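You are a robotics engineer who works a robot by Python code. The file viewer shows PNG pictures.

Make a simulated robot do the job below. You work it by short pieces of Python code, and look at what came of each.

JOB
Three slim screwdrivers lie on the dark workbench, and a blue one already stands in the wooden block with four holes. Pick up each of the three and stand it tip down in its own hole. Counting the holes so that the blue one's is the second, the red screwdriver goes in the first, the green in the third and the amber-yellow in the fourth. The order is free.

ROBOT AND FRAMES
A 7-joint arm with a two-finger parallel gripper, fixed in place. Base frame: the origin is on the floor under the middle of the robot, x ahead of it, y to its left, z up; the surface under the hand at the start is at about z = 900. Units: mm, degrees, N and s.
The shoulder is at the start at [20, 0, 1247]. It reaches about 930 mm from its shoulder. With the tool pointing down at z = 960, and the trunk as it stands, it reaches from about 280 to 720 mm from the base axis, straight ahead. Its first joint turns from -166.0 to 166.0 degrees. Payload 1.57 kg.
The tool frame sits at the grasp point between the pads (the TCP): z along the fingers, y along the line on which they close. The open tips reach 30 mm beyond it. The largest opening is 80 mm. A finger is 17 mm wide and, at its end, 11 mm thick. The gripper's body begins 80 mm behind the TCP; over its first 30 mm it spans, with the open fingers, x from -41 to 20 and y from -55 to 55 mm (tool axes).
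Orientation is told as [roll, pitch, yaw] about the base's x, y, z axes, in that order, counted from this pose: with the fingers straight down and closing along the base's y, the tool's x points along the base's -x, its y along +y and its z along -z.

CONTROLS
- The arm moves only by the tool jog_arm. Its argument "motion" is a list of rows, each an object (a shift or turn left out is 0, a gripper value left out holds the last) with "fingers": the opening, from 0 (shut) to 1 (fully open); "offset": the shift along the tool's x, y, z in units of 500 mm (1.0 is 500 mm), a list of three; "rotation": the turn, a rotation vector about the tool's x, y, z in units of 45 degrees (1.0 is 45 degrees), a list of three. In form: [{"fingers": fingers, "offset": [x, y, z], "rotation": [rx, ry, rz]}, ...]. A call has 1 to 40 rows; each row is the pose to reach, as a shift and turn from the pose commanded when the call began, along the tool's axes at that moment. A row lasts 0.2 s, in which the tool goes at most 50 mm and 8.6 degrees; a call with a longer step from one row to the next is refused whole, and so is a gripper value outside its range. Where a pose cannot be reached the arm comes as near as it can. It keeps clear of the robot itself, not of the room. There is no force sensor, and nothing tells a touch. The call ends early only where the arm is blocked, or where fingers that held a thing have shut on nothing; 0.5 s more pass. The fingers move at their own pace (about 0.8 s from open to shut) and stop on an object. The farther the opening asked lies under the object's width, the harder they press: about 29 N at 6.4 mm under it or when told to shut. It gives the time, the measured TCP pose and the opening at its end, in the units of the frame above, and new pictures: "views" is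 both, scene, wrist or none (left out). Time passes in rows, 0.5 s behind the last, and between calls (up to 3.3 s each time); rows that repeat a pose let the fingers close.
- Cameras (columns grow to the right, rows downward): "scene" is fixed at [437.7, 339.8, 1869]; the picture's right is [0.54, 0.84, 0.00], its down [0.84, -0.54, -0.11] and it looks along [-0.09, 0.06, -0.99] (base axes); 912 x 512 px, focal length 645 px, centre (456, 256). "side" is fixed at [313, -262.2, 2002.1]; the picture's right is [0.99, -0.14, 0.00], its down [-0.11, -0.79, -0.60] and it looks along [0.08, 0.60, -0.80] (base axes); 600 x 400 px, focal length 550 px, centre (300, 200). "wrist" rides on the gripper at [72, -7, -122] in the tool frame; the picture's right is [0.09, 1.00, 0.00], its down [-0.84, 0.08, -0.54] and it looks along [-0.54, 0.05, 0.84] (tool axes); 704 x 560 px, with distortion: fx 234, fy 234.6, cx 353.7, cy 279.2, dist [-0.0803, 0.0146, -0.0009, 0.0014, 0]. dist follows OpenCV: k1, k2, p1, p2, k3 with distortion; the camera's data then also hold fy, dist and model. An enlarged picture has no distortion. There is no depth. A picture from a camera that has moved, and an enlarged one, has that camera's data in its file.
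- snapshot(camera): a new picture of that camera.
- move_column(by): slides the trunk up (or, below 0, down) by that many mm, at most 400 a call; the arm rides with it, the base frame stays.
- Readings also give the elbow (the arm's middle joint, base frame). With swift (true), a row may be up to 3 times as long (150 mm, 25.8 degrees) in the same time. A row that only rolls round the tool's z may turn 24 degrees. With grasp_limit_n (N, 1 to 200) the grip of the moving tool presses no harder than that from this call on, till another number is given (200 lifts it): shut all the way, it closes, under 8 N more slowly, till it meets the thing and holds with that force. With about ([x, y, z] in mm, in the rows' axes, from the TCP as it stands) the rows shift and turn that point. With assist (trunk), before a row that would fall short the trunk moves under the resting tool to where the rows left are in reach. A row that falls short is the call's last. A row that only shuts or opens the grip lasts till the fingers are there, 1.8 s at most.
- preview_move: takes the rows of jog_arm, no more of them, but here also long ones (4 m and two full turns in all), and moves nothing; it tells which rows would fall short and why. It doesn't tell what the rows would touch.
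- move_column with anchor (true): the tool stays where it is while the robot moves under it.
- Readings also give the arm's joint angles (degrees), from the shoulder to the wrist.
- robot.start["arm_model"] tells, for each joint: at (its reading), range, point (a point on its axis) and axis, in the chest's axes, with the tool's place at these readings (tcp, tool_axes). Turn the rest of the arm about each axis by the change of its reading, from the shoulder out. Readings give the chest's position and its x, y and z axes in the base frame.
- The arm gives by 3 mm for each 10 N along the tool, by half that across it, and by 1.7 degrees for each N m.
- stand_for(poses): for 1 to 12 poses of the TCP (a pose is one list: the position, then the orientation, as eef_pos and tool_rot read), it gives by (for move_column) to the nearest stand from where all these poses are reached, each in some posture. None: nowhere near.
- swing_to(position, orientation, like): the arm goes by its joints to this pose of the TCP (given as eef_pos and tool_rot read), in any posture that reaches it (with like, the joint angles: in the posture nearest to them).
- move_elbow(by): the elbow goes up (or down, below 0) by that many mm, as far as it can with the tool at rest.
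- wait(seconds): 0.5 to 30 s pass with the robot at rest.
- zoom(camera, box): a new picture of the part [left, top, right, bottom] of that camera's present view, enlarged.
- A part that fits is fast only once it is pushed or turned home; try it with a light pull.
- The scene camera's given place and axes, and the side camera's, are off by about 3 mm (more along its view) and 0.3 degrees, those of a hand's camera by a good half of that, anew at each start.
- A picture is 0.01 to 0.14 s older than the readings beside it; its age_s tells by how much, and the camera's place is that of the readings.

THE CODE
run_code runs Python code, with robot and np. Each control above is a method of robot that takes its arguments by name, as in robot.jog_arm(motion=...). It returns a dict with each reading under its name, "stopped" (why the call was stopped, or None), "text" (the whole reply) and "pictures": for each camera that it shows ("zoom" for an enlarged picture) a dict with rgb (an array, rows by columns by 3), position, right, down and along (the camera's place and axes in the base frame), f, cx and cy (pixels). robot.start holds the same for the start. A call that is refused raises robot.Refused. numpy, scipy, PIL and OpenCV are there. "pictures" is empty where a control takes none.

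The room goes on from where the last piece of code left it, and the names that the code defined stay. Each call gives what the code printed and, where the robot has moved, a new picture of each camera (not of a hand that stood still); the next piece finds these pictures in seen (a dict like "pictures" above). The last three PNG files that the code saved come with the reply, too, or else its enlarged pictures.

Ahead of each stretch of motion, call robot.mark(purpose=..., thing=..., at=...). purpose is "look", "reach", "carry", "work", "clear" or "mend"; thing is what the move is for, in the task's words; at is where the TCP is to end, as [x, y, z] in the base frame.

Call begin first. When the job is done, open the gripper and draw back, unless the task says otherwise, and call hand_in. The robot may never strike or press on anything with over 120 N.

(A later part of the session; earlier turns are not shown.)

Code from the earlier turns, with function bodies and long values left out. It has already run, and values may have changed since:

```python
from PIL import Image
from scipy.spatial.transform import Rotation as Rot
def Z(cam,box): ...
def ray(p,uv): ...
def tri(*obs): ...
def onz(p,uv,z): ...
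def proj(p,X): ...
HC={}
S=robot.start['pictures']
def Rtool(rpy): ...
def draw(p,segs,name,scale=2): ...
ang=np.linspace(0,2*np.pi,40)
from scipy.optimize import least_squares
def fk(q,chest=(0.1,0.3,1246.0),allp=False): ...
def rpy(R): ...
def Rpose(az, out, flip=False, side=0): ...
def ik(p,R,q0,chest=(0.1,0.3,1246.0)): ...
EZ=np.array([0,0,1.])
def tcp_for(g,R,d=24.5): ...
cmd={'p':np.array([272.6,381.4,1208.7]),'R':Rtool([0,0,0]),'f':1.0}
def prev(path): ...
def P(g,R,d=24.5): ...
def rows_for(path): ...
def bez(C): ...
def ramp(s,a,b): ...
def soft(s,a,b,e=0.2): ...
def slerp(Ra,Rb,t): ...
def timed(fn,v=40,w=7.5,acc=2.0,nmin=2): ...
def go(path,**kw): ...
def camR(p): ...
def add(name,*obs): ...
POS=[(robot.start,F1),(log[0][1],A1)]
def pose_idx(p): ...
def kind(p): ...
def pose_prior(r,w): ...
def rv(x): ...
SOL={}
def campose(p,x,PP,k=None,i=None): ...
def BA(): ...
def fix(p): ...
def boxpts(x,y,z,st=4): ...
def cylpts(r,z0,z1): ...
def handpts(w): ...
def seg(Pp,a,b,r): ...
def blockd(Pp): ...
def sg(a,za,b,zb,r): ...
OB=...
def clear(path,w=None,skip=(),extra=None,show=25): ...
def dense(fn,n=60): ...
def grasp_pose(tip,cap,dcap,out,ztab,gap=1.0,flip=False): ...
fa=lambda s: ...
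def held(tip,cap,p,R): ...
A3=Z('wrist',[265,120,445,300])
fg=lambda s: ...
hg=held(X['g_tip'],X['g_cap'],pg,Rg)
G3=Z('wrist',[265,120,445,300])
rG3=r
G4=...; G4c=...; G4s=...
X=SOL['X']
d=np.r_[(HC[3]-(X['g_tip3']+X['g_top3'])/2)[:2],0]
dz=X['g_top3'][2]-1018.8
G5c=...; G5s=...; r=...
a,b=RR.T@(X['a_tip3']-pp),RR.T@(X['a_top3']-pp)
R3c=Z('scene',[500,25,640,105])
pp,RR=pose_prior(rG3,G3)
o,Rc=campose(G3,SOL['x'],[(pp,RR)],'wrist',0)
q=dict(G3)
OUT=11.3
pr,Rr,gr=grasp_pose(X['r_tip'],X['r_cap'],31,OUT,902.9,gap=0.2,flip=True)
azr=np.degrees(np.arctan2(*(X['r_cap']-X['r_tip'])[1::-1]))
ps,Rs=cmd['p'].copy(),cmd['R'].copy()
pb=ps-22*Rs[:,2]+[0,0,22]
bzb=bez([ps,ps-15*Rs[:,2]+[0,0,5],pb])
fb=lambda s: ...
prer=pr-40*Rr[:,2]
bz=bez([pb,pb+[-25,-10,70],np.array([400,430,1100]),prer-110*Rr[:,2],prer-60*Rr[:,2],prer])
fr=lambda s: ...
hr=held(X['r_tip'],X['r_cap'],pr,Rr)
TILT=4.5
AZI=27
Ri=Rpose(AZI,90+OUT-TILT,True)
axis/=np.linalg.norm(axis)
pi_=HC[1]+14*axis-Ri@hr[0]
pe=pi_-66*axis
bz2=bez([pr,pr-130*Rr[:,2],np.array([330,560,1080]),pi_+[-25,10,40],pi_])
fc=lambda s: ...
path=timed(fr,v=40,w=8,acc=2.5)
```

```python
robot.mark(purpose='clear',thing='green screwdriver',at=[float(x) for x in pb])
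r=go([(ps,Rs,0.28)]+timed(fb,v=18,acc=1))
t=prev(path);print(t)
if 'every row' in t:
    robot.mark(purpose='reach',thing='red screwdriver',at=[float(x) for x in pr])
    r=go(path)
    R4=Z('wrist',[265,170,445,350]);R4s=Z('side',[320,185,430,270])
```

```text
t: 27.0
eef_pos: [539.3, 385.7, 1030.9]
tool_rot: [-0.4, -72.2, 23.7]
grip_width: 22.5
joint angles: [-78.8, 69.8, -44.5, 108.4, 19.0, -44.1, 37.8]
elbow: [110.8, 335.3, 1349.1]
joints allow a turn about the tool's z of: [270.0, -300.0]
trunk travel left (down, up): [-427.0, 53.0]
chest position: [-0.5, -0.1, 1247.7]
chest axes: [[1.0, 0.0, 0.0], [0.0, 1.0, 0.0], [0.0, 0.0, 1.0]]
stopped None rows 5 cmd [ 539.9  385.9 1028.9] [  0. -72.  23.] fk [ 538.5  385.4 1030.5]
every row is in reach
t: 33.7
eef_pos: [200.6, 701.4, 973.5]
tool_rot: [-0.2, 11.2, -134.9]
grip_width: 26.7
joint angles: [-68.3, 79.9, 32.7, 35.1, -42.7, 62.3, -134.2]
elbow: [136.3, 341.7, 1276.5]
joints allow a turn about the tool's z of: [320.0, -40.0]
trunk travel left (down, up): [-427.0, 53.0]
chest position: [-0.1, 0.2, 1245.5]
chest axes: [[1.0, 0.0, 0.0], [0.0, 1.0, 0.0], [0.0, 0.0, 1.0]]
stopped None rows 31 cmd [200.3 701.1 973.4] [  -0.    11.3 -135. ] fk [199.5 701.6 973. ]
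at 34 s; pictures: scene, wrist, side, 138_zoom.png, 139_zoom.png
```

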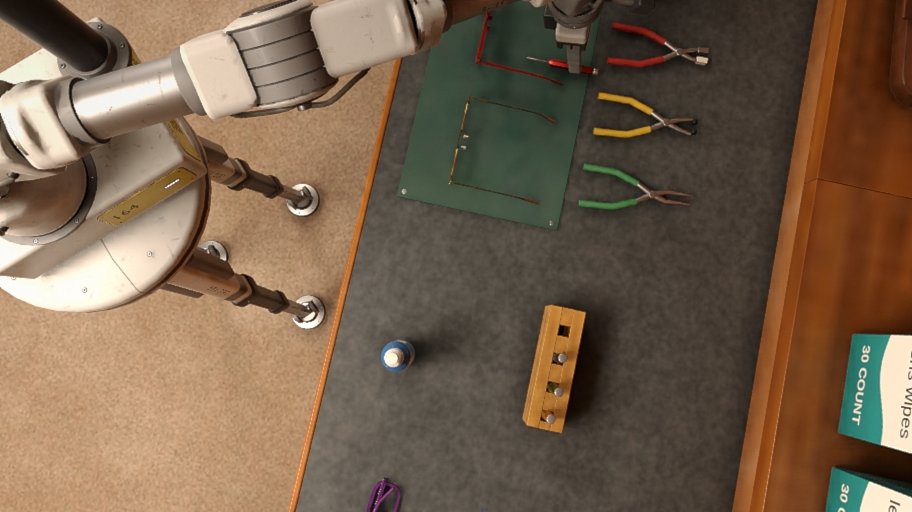

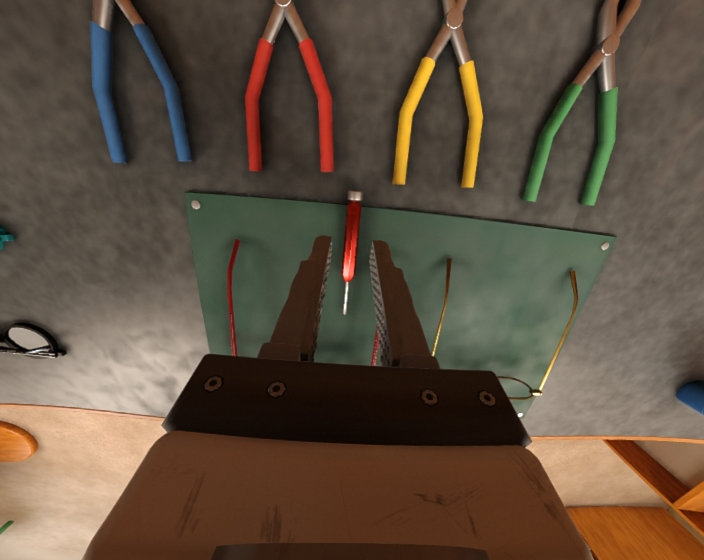

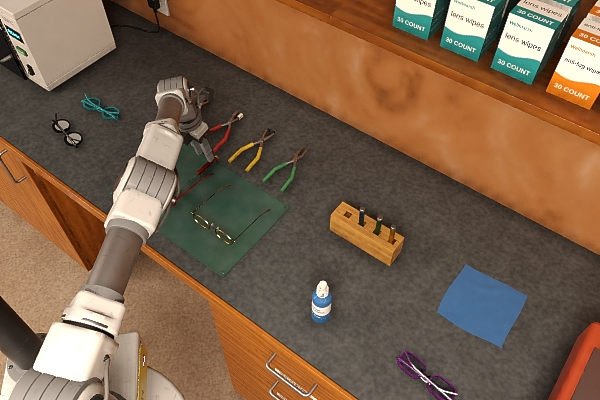

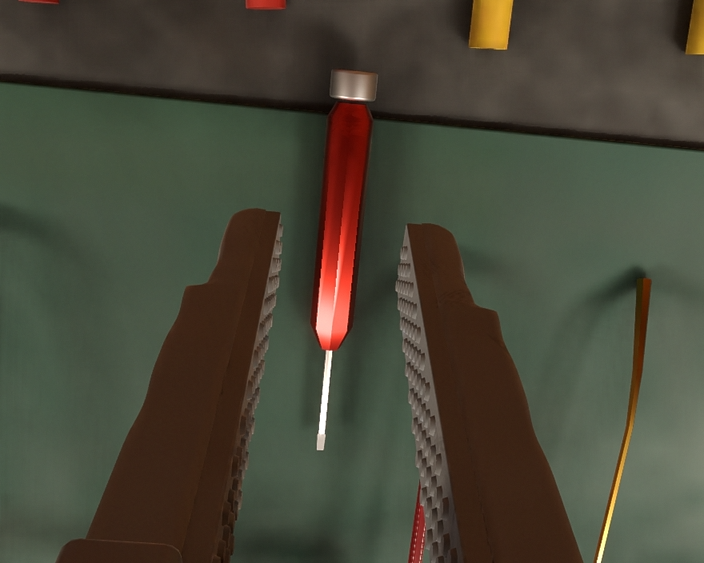

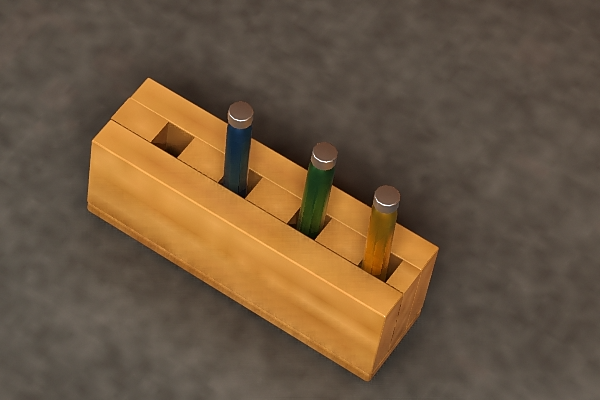

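```python
POS.append((r,R4));add('r_tip',(R4,(320,450)));add('r_neck',(R4,(329,349)));add('r_cap',(R4,(354,85)))
BA();X=SOL['X']
for h in (1,3,4): HC[h]=np.mean([X[f'h{h}{i}'] for i in range(4)],0)
for n in ('r_tip','r_neck','r_cap','temple_end'): print(n,X[n].round(1),proj(fix(R4),X[n]).round(0))
print(SOL['PP'][-1][0],HC[1])
OUT=11.5
pr,Rr,gr=grasp_pose(X['r_tip'],X['r_cap'],31,OUT,902.9,gap=0.2,flip=True)
azr=np.degrees(np.arctan2(*(X['r_cap']-X['r_tip'])[1::-1]))
print(pr,azr,gr,'wrist dist',np.linalg.norm(pr-225*Rr[:,2]-[20,0,1246]))
hr=held(X['r_tip'],X['r_cap'],pr,Rr)
Ri=Rpose(AZI,90+OUT-TILT,True);axis=Ri@(hr[-1]-hr[0]);axis/=np.linalg.norm(axis)
pi_=HC[1]+14*axis-Ri@hr[0];pe=pi_-66*axis
bz2=bez([pr,pr-130*Rr[:,2],np.array([330,560,1080]),pi_+[-25,10,40],pi_])
pathc=timed(fc,v=40,w=7.5,acc=3)
print(len(pathc),prev([(pr,Rr)]+pathc+[(pe,Ri)]))
# possible postures at the hole, by elbow swivel
for q3 in (20,0,-15,-30,-45,-60,-80):
    f=lambda q:np.r_[fk(q)[0]-pe,200*Rot.from_matrix(fk(q)[1]@Ri.T).as_rotvec(),q[2]-q3]
    s=least_squares(f,[-60,80,q3,93,20,-80,-160.]);print(s.x.round(0),fk(s.x,allp=True)[2][[3,5]].round(0).tolist())
```

```text
rms 0.6 cams [ 0.33  0.3   0.71 -0.08 -0.1  -0.08  0.89 -0.97  0.08 -0.02 -0.08  0.02 -0.27  2.17  1.7  -0.01 -0.16 -0.02 -0.09  0.01]
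r_tip [152.4 653.5 909. ] [320. 450.]
r_neck [176.8 678.2 908.6] [329. 348.]
r_cap [228.9 729.9 909. ] [354.  86.]
temple_end [218.3 677.1 905. ] [442. 260.]
[199.99740796 701.36711875 972.85513424] [527.99090411 461.4074646  961.64040526]
[205.83178681 706.83514488 934.19236858] 44.933916103850805 [209.46642638 710.46140985 908.95678136] wrist dist 698.5058995482203
18 every row is in reach
[ -34.   81.   20.   92.    7.  -92. -201.] [[312.0, 212.0, 1272.0], [308.0, 349.0, 960.0]]
[ -50.   78.   -0.   92.   23.  -88. -184.] [[249.0, 277.0, 1288.0], [308.0, 349.0, 960.0]]
[ -63.   79.  -15.   92.   34.  -81. -173.] [[192.0, 317.0, 1279.0], [308.0, 349.0, 960.0]]
[ -75.   84.  -30.   92.   44.  -73. -162.] [[130.0, 345.0, 1251.0], [308.0, 349.0, 960.0]]
[ -86.   93.  -45.   92.   54.  -61. -151.] [[67.0, 356.0, 1202.0], [308.0, 349.0, 960.0]]
[ -96.  106.  -60.   92.   63.  -47. -140.] [[12.0, 343.0, 1130.0], [308.0, 349.0, 960.0]]
[-176.  213.  -80.   92.  119.   51.  -93.] [[222.0, 19.0, 946.0], [308.0, 349.0, 960.0]]
at 34 s; pictures: scene, wrist, side
```

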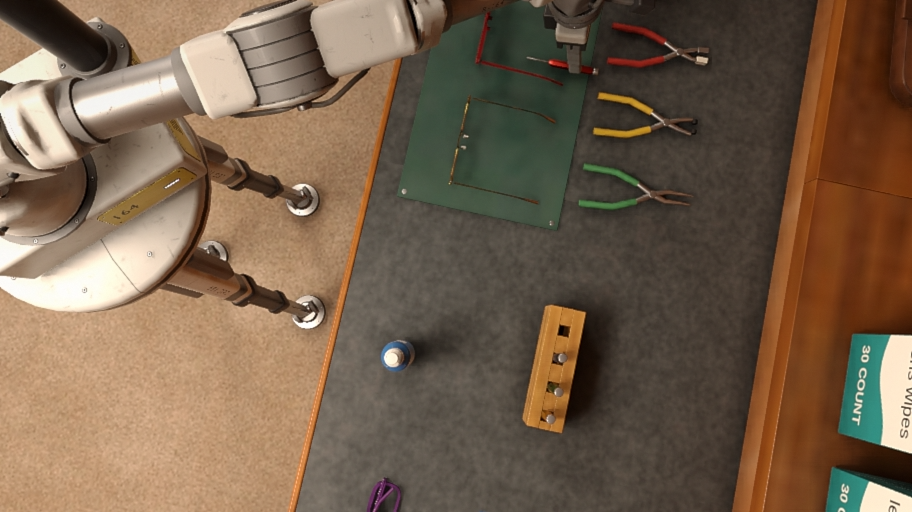

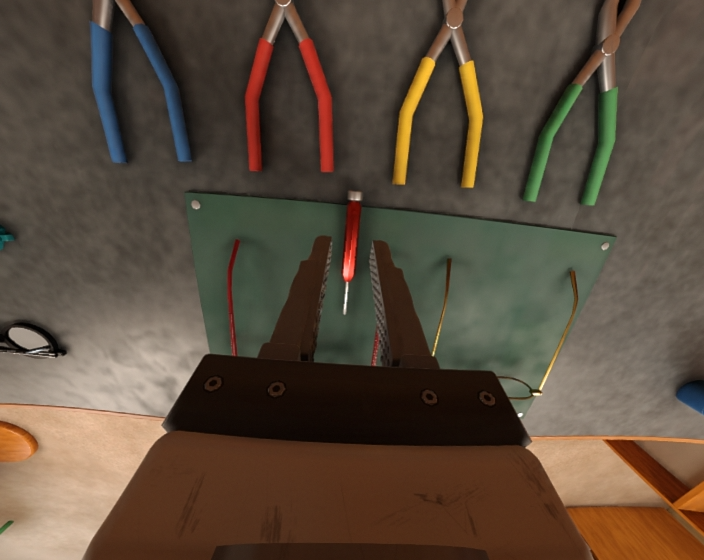

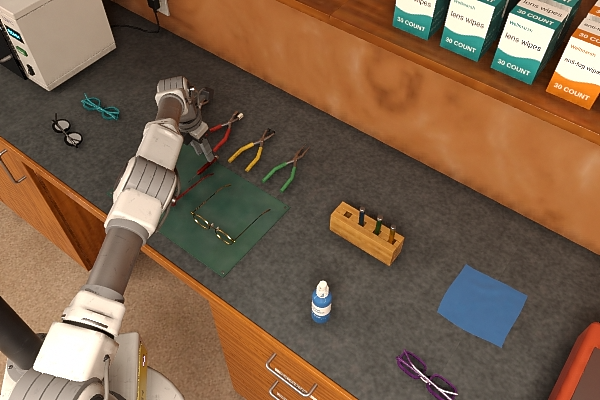

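```python
ps,Rs=cmd['p'].copy(),cmd['R'].copy()
path=timed(lambda s:(ps+s*(pr-ps),slerp(Rs,Rr,s),cmd['f']),v=14,acc=2)
r=go(path)
R5=Z('wrist',[265,170,445,350])
if np.linalg.norm(np.array(r['eef_pos'])-pr)<2.2 and r['eef_pos'][2]<pr[2]+1.2:
    r=go([(pr,Rr,0.0)],grasp_limit_n=18)
    R6=Z('wrist',[265,170,445,350]);R6c=Z('scene',[500,10,640,105])
```

```text
t: 35.1
eef_pos: [204.1, 705.7, 935.6]
tool_rot: [-0.3, 11.2, -134.9]
grip_width: 26.7
joint angles: [-70.6, 87.2, 32.7, 25.0, -42.3, 63.3, -137.7]
elbow: [123.7, 347.9, 1234.4]
joints allow a turn about the tool's z of: [320.0, -30.0]
trunk travel left (down, up): [-427.0, 53.0]
chest position: [-0.1, 0.2, 1245.5]
chest axes: [[1.0, 0.0, 0.0], [0.0, 1.0, 0.0], [0.0, 0.0, 1.0]]
stopped None rows 5 cmd [205.8 706.8 934.2] [   0.    11.5 -135.1] fk [203.6 706.7 934.6]
at 35 s; pictures: scene, wrist, side, 144_zoom.png
```

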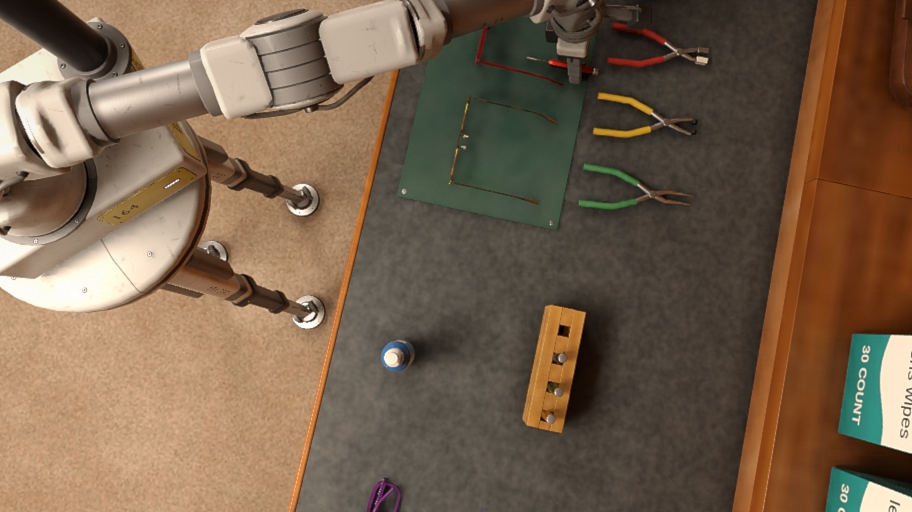

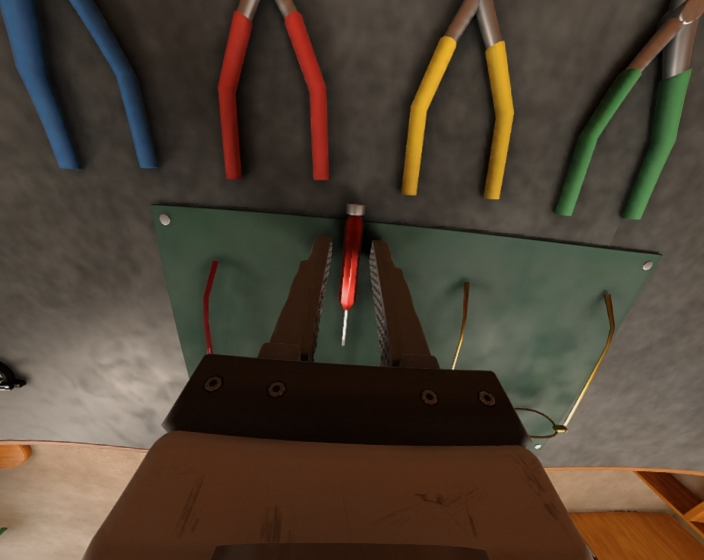

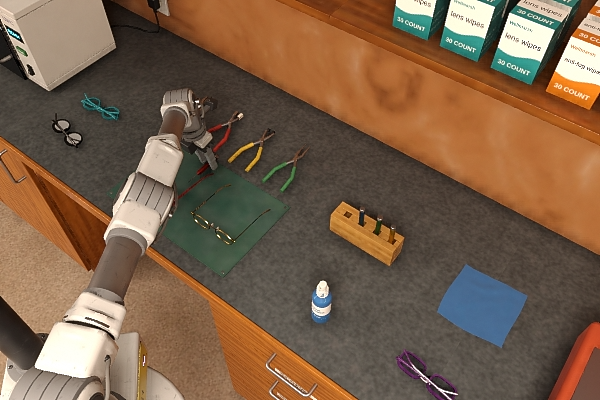

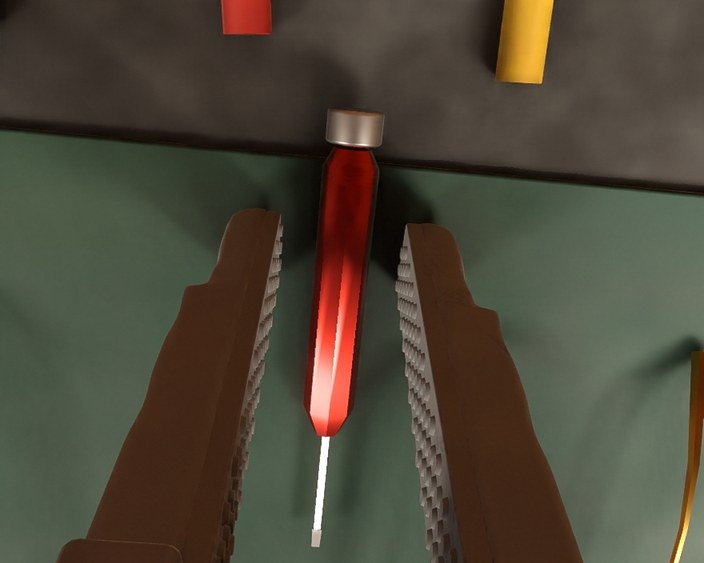

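```python
print(pose_prior(r,R5)[0])
r=go([(pr-0.5*EZ,Rr,0.0)],grasp_limit_n=18)
R6=Z('wrist',[265,170,445,360]);R6c=Z('scene',[500,10,640,105])
print(pose_prior(r,R6)[0])
```

```text
[204.06063918 706.58475749 935.11235973]
t: 36.1
eef_pos: [202.6, 707.3, 934.0]
tool_rot: [0.1, 11.3, -134.7]
grip_width: 11.2
joint angles: [-71.2, 88.0, 32.6, 23.0, -42.3, 64.1, -138.3]
elbow: [120.3, 346.6, 1230.4]
joints allow a turn about the tool's z of: [320.0, -30.0]
trunk travel left (down, up): [-427.0, 53.0]
chest position: [-0.1, 0.2, 1245.5]
chest axes: [[1.0, 0.0, 0.0], [0.0, 1.0, 0.0001], [0.0, -0.0001, 1.0]]
stopped None rows 1 cmd [205.8 706.8 933.7] [   0.    11.5 -135.1] fk [204.6 708.  934.7]
[204.61966862 707.47635446 934.21046971]
at 36 s; pictures: scene, wrist, side, 147_zoom.png, 148_zoom.png
```

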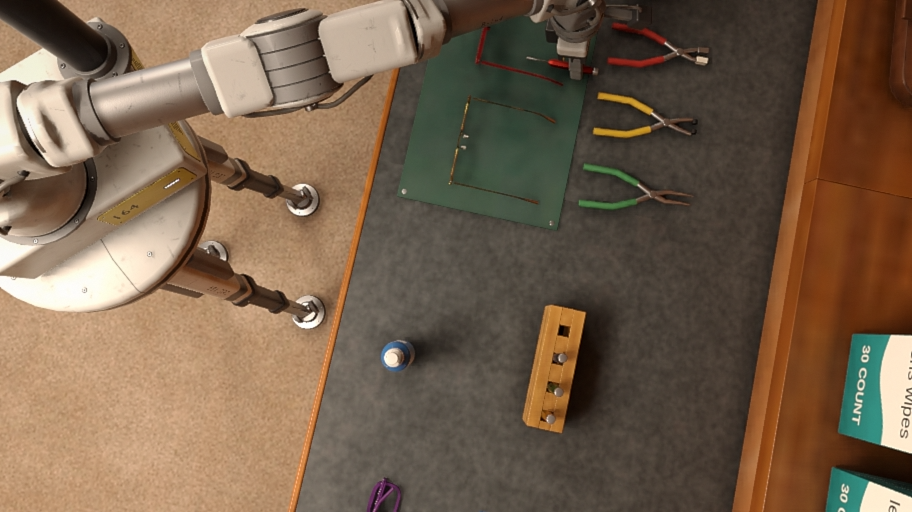

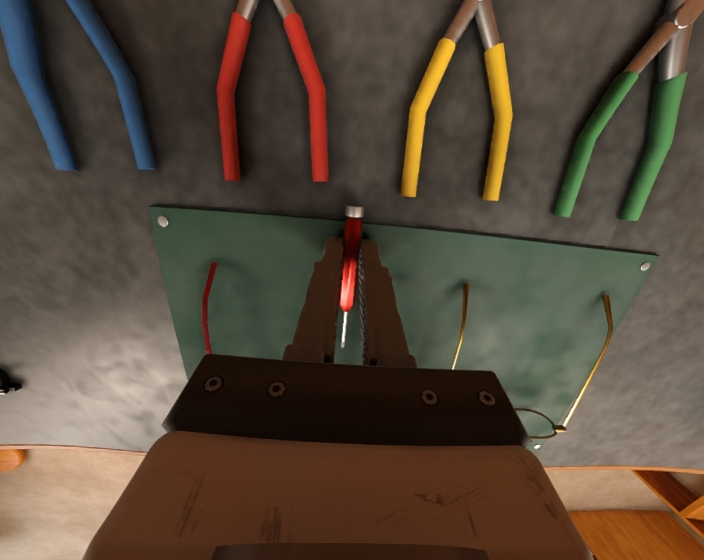

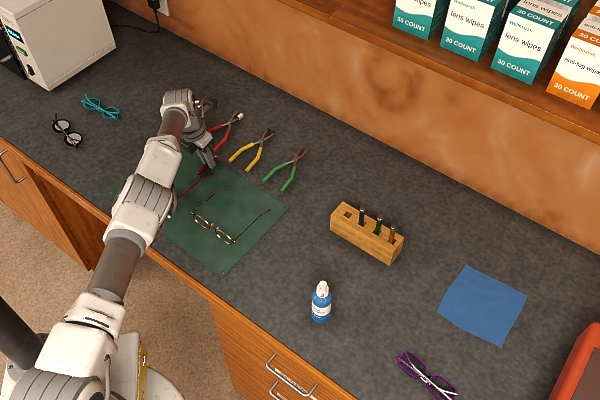

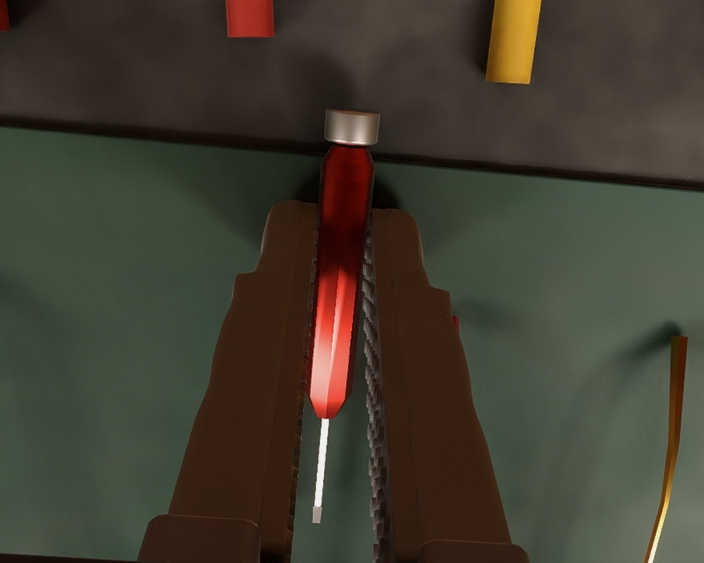

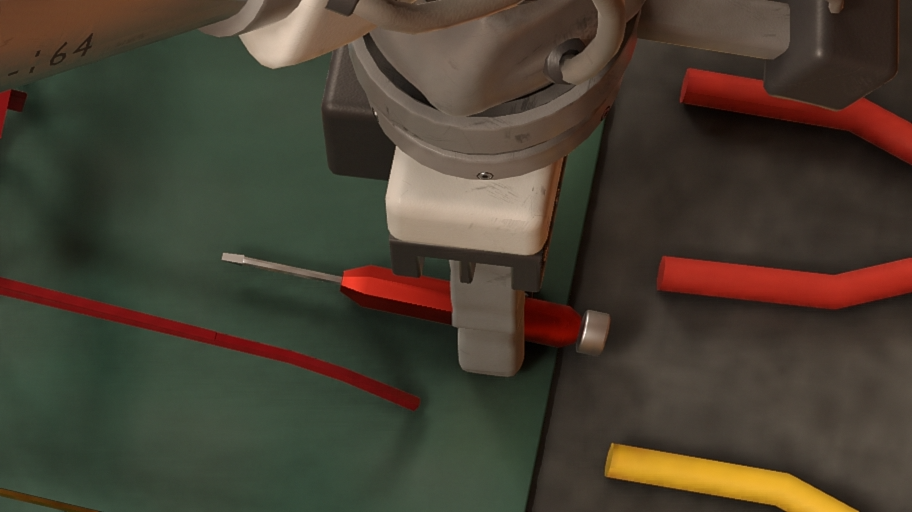

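```python
ps=cmd['p'].copy()
pi_=HC[1]+15*axis-Ri@hr[0];pe=pi_-66*axis
bz2=bez([ps,ps-130*Rr[:,2],np.array([330,560,1080]),pi_+[-25,10,40],pi_])
pathc=timed(fc,v=36,w=7,acc=3)
t=prev(pathc+[(pi_-k*axis,Ri) for k in (22,44,68)]);print(len(pathc),t)
if 'every row' in t:
    robot.mark(purpose='carry',thing='red screwdriver to the first hole',at=[float(x) for x in pe])
    r=go(pathc)
    R7=Z('wrist',[265,190,445,380]);R7c=Z('scene',[505,290,625,370]);R7s=Z('side',[305,160,395,240])
```

```text
19 every row is in reach
t: 40.4
eef_pos: [511.0, 453.7, 1054.6]
tool_rot: [179.6, 83.1, 26.8]
grip_width: 11.2
joint angles: [-62.5, 69.4, -15.0, 98.9, -148.7, 79.1, 5.7]
elbow: [190.1, 305.0, 1342.5]
joints allow a turn about the tool's z of: [180.0, -230.0]
trunk travel left (down, up): [-427.0, 53.0]
chest position: [0.2, -0.2, 1247.5]
chest axes: [[1.0, 0.0, 0.0], [0.0, 1.0, 0.0], [0.0, 0.0, 1.0]]
stopped None rows 19 cmd [ 511.9  453.2 1053.8] [180.  83.  27.] fk [ 511.6  453.2 1054.8]
at 40 s; pictures: scene, wrist, side, 152_zoom.png, 153_zoom.png, 154_zoom.png
```

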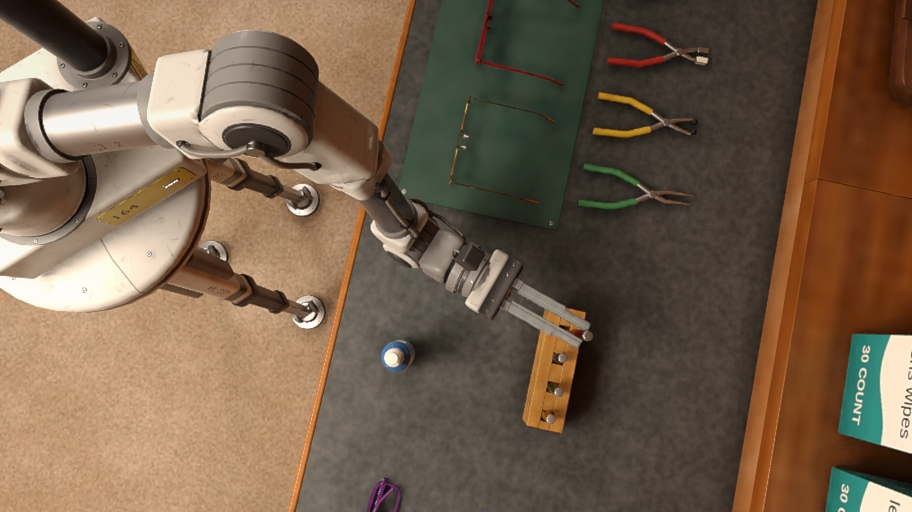

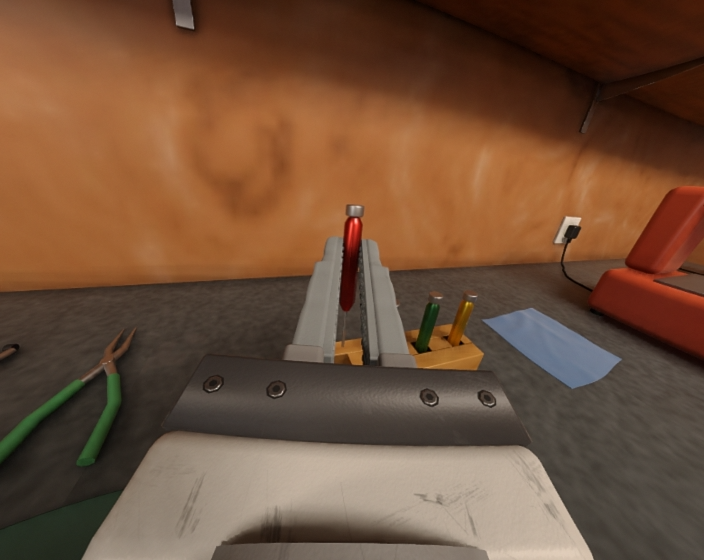

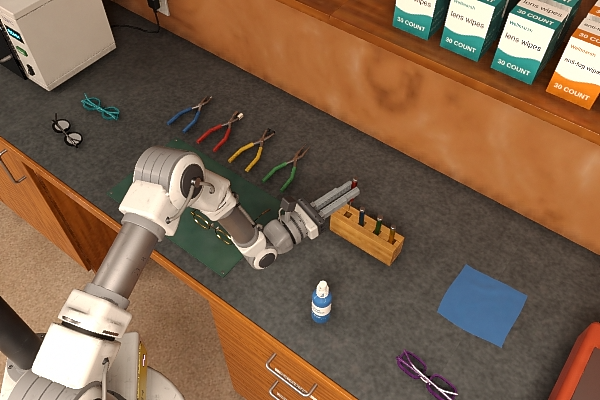

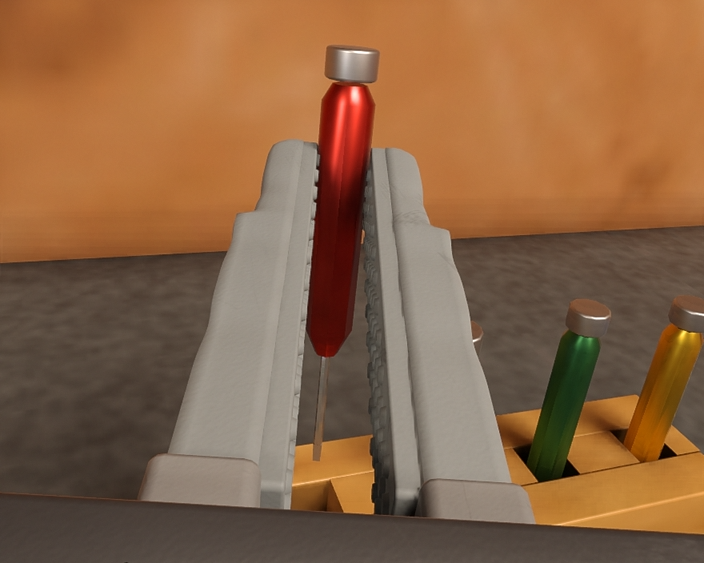

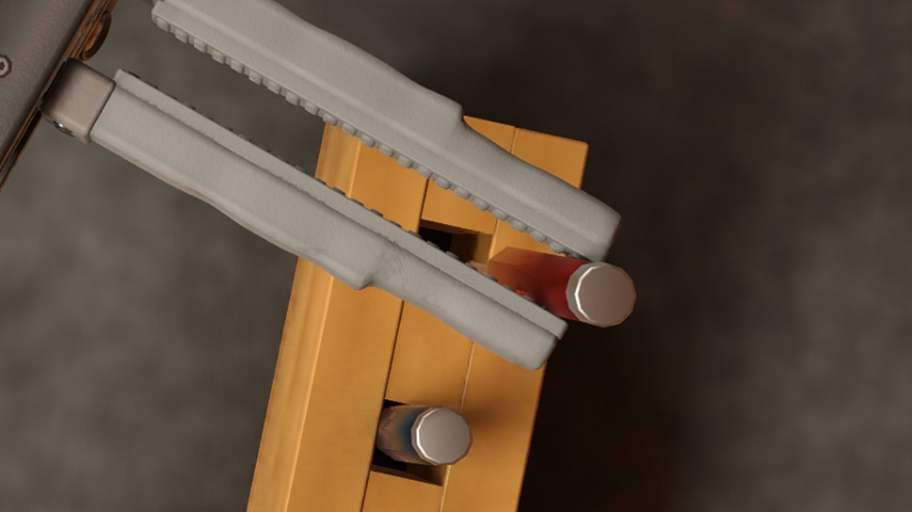

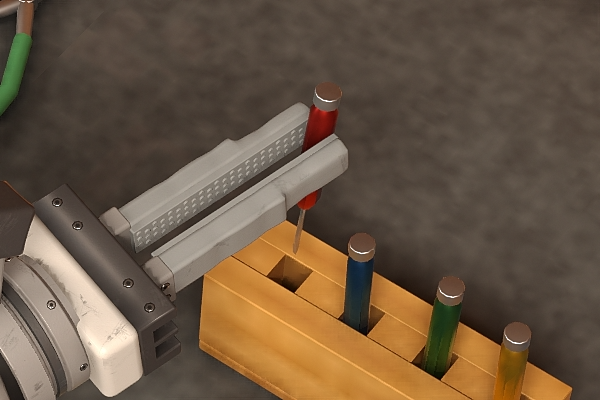

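```python
POS.append((r,R7))
add('r_tip3',(R7,(316,461)),(R7s,(295,252)))
add('r_top3',(R7c,(608,295)),(R7s,(328,92)),(R7,(353,48)))
add('h12',(R7,(330,479)))
BA();X=SOL['X']
for h in (1,3,4): HC[h]=np.mean([X[f'h{h}{i}'] for i in range(4)],0)
a,b=X['r_tip3'],X['r_top3'];ax=(b-a)/np.linalg.norm(b-a)
print(a,b,np.linalg.norm(b-a),'tilt',np.degrees(np.arccos(ax[2])),'hole',HC[1],'axis at hole top',a-ax*(a[2]-HC[1][2])/ax[2])
pp,RR=SOL['PP'][-1];W=pp-225*RR[:,2];print('wrist',W,'descent',b[2]-1018.7)
Ws=Z('side',[225,195,325,285]);Wc=Z('scene',[350,180,530,320])
segs=[]
for s_ in (-33,33):
    segs.append(([W+s_*RR[:,1]+32*(np.cos(t)*RR[:,0]+np.sin(t)*RR[:,2]) for t in ang],(255,0,255)))
segs.append(([pp+RR@np.array([41*np.cos(t),41*np.sin(t),-145]) for t in ang],(0,255,0)))
draw(fix(Ws),segs,'a.png',1.6);draw(fix(Wc),segs,'b.png',1.2)
```

```text
rms 0.59 cams [-0.11  0.15  0.79 -0.07 -0.13 -0.07  0.74 -0.55  0.62 -0.04 -0.08  0.01 -0.25  2.18  1.66 -0.01 -0.17 -0.03 -0.1   0.02]
[529.56428378 462.76371386 976.03554752] [ 536.52474157  466.20598227 1088.15368332] 112.3867143404388 tilt 3.961889166068784 hole [527.96583607 461.5096877  961.76214155] axis at hole top [528.67816988 462.32548953 961.76214155]
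wrist [ 312.70065963  351.52968737 1027.38903004] descent 69.4536833185316
at 40 s; pictures: a.png, b.png
```

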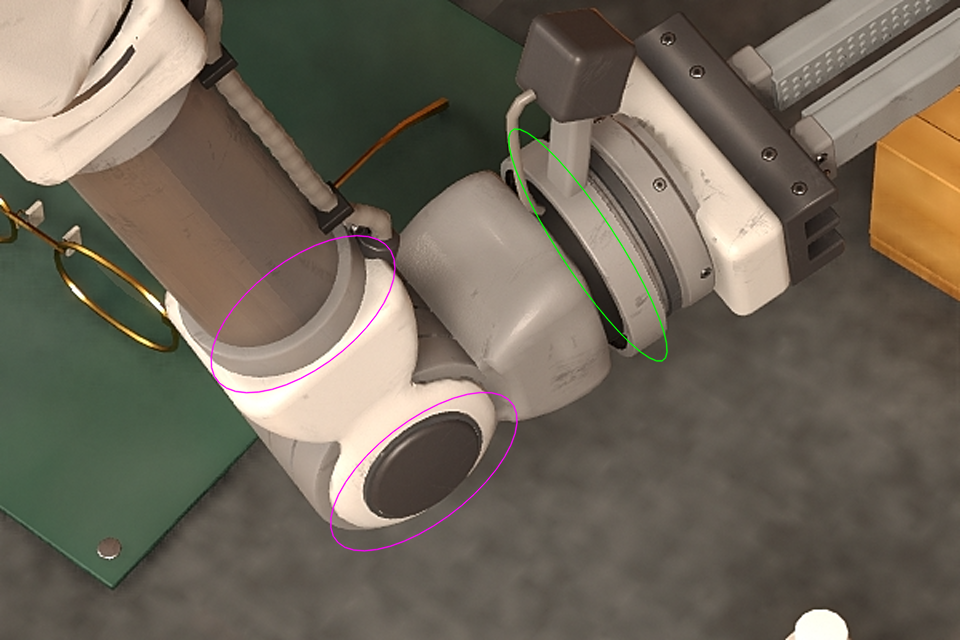

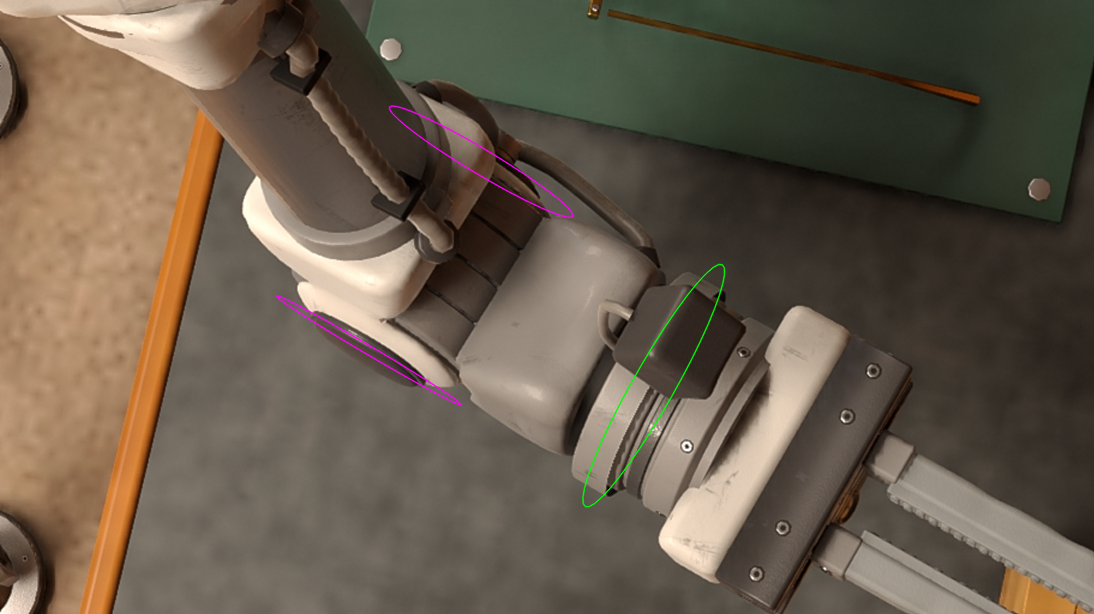

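```python
ps,Rs=cmd['p'].copy(),cmd['R'].copy()
piv=RR.T@(a+55*ax-pp)   # the handle's point that ends at the hole's mouth
Re=Rpose(AZI,90+OUT-TILT+0.8,True)
def fi(s):
    R=slerp(Rs,Re,s);return (ps+Rs@piv-68.8*s*ax+s*np.array([0.2,-0.3,0])-R@piv,R,0.0)
path=timed(fi,v=12,acc=3)
clear(path,w=11.2,show=45);print(path[-1][0]-225*Re[:,2])
t=prev(path);print(t)
if 'every row' in t:
    r=go(path)
    R8=Z('wrist',[265,190,445,380]);R8c=Z('scene',[505,290,625,370]);R8s=Z('side',[235,170,405,300])
```

```text
clearances [((11.4, 8), ('fingers', 'block')), ((11.9, 5), ('fingers', 'blue')), ((12.7, 8), ('wrist', 'table')), ((23.9, 8), ('box', 'table'))]
[308.93631713 349.45549887 954.3065288 ]
every row is in reach
t: 42.5
eef_pos: [508.2, 451.2, 984.6]
tool_rot: [178.0, 82.4, 25.2]
grip_width: 11.2
joint angles: [-61.9, 79.9, -13.9, 91.3, -146.6, 82.6, 6.3]
elbow: [196.9, 312.2, 1278.3]
joints allow a turn about the tool's z of: [180.0, -210.0]
trunk travel left (down, up): [-427.0, 53.0]
chest position: [0.2, -0.2, 1247.5]
chest axes: [[1.0, 0.0, 0.0], [0.0, 1.0, 0.0], [0.0, 0.0, 1.0]]
stopped None rows 9 cmd [507.6 450.7 984.8] [180.   82.2  27. ] fk [507.4 450.9 986.8]
at 43 s; pictures: scene, wrist, side, 160_zoom.png, 161_zoom.png, 162_zoom.png
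```

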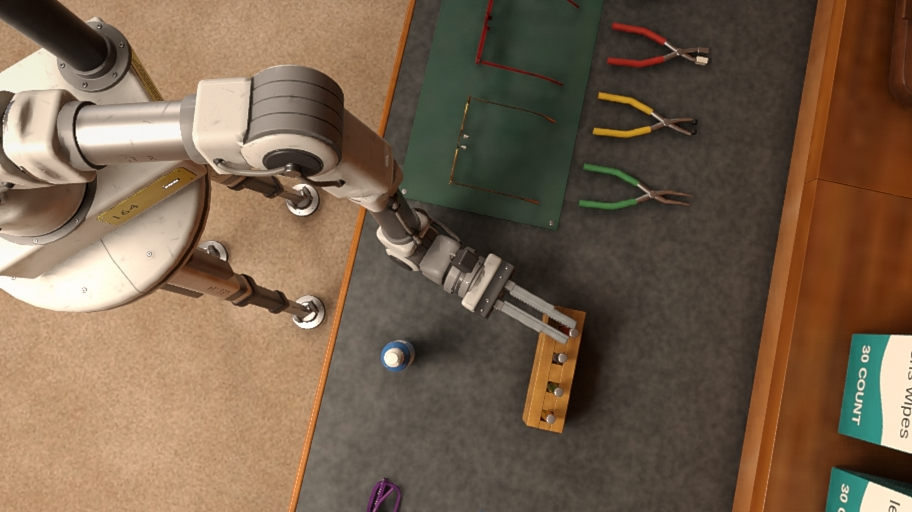

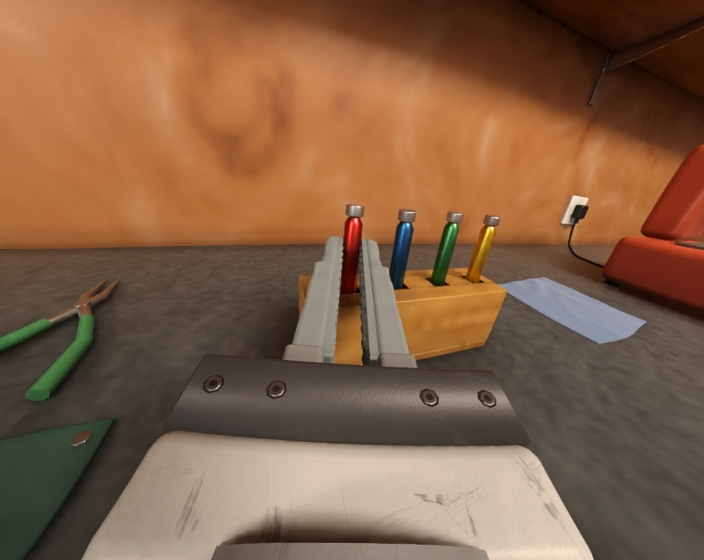

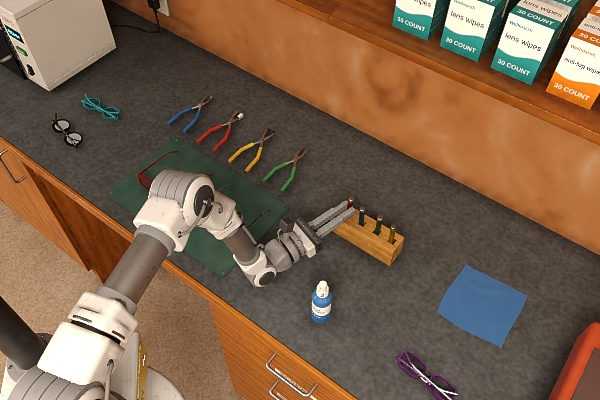

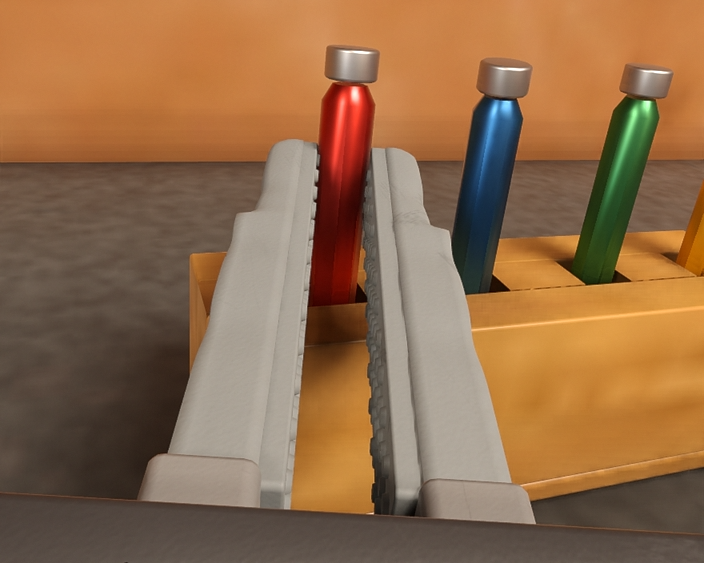

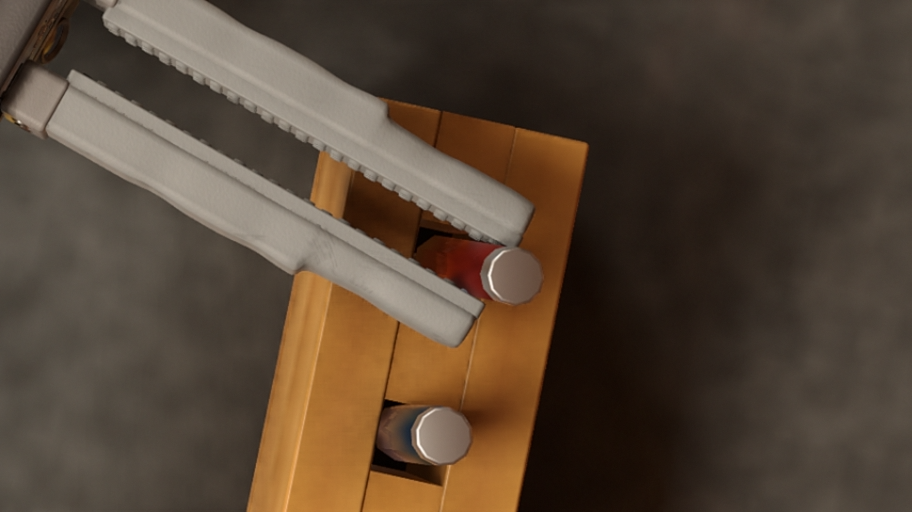

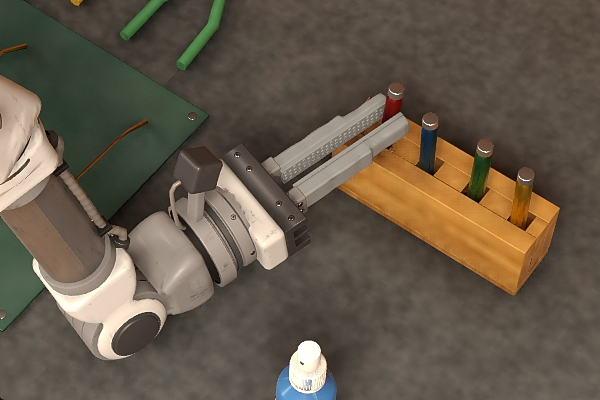

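```python
top=tri((fix(R8c),(516,276)),(fix(R8s),(397,87)));print('red top',top)
OB['red']=lambda Pp:seg(Pp,np.r_[HC[1][:2],960],top[0]-4*EZ,6.5)
ps,Rs=cmd['p'].copy(),cmd['R'].copy()
hz=np.array([np.cos(np.radians(AZI)),np.sin(np.radians(AZI)),0])
pend=ps-85*hz+95*EZ
bz=bez([ps,ps-45*hz+12*EZ,pend])
o0=90+OUT-TILT+0.8
fo=lambda s:(bz(s),Rpose(AZI,o0-15*soft(s,0.1,1),True),0.3 if s<0.72 else 1.0)
clear(dense(fo),show=40);clear([fo(s) for s in np.linspace(0.55,1,10)],w=80,show=50)
path=[(ps,Rs,0.3)]+timed(fo,v=25,acc=2.5)
t=prev(path);print(t)
if 'every row' in t and top[0][2]<1022:
    robot.mark(purpose='clear',thing='red screwdriver',at=[float(x) for x in pend])
    r=go(path)
    E1=Z('scene',[510,300,610,440]);E2=Z('side',[320,185,430,270])
    d=[np.abs(seen[k]['rgb'].astype(int)) for k in ('scene',)]
    Fs=robot.snapshot(camera='scene')['pictures']['scene']
    Image.fromarray(np.clip(3*np.abs(Fs['rgb'].astype(int)-S['scene']['rgb'].astype(int)),0,255).astype(np.uint8)).save('c.png')
    Image.fromarray(E1['rgb']).save('a.png');Image.fromarray(E2['rgb']).save('b.png')
```

```text
red top (array([ 532. ,  463.4, 1021.3]), [0.1, 0.1])
clearances [((5.2, 4), ('fingers', 'red')), ((6.5, 0), ('fingers', 'blue')), ((11.4, 0), ('fingers', 'block')), ((12.7, 0), ('wrist', 'table')), ((23.9, 0), ('box', 'table'))]
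clearances [((42.2, 0), ('fingers', 'blue'))]
every row is in reach
t: 45.0
eef_pos: [431.5, 412.5, 1080.6]
tool_rot: [0.6, 82.6, -152.3]
grip_width: 79.8
joint angles: [-66.6, 52.6, -12.1, 121.8, -148.4, 72.2, 4.9]
elbow: [149.9, 278.6, 1437.7]
joints allow a turn about the tool's z of: [200.0, -140.0]
trunk travel left (down, up): [-427.0, 53.0]
chest position: [0.2, -0.2, 1247.5]
chest axes: [[1.0, 0.0, 0.0], [0.0, 1.0, 0.0], [0.0, 0.0, 1.0]]
stopped None rows 9 cmd [ 431.8  412.1 1079.8] [   0.    82.8 -153. ] fk [ 431.3  411.6 1080.7]
at 45 s; pictures: scene, wrist, side, c.png, a.png, b.png
```

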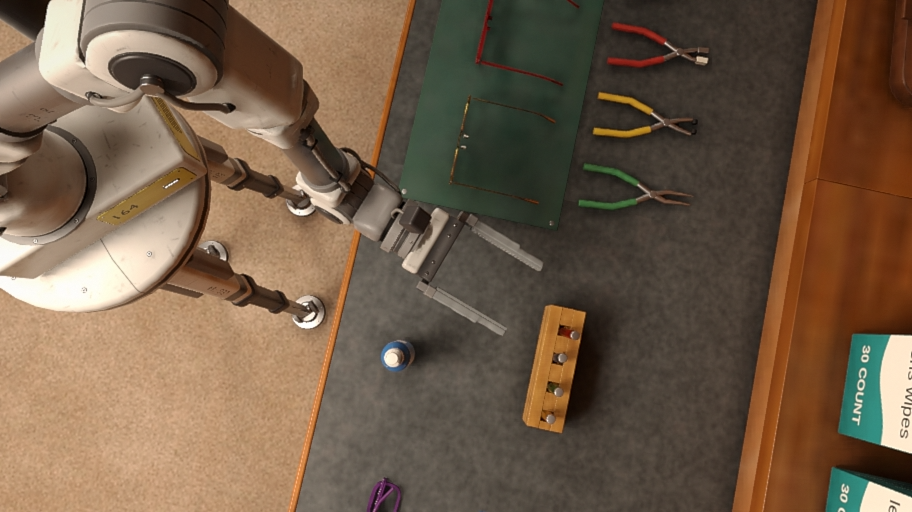

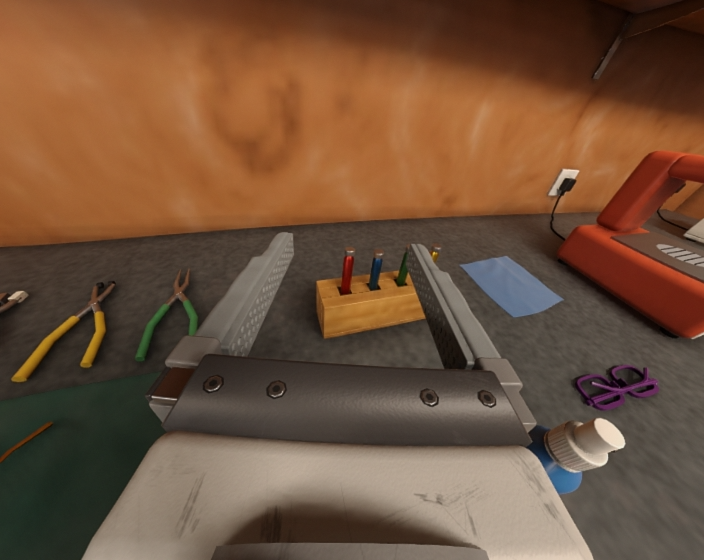

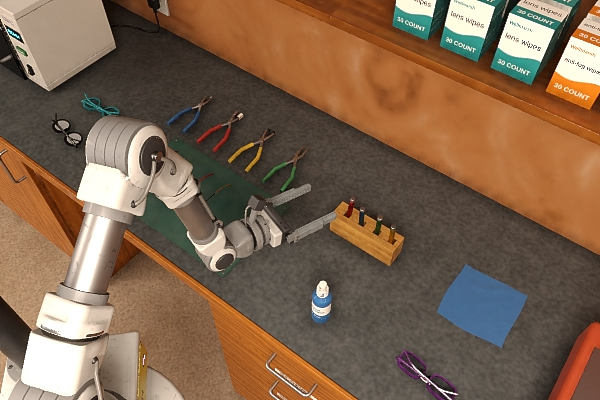

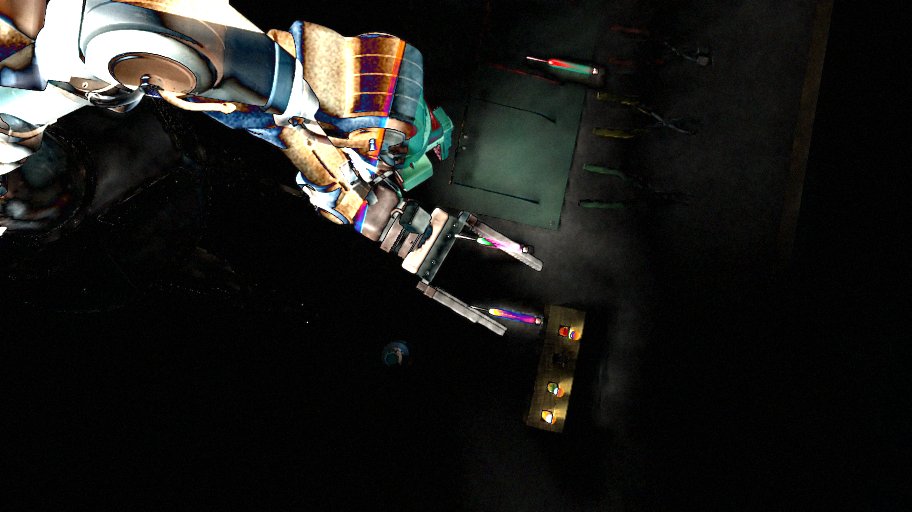

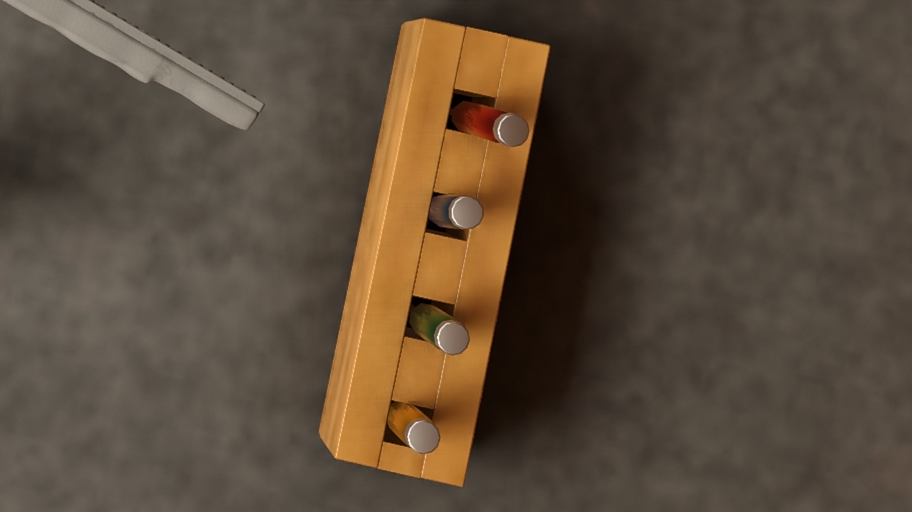

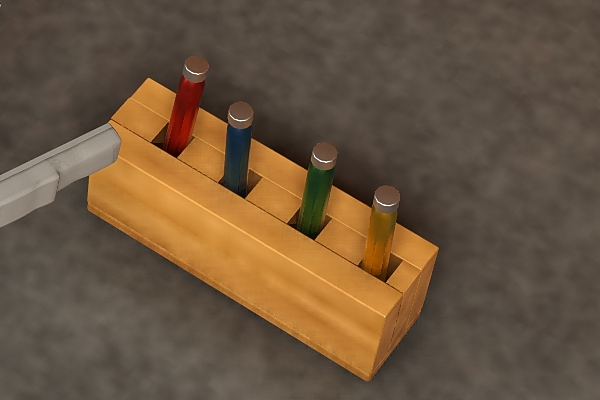

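```python
HC[2]=(HC[1]+HC[3])/2
for n,h,a,b in [('red',1,(513,130),(196,65)),('blue',2,(467,212),(241,111)),('green',3,(453,338),(325,152)),('amber',4,(423,437),(387,195))]:
    T,e=tri((fix(E1),a),(fix(E2),b));print(n,T,e,'cap off hole centre',np.linalg.norm((T-HC[h])[:2]).round(1))
```

```text
red [ 535.5  463.4 1018.7] [0.1, 0.1] cap off hole centre 7.8
blue [ 551.   433.4 1019.2] [0.1, 0.1] cap off hole centre 5.2
green [ 585.   404.7 1019.3] [0.0, 0.0] cap off hole centre 0.6
amber [ 607.8  376.7 1019.8] [0.0, 0.0] cap off hole centre 4.9
at 45 s; pictures: none, as the robot has not moved
```

Request:
hand_in()

```text
Handed in.
```

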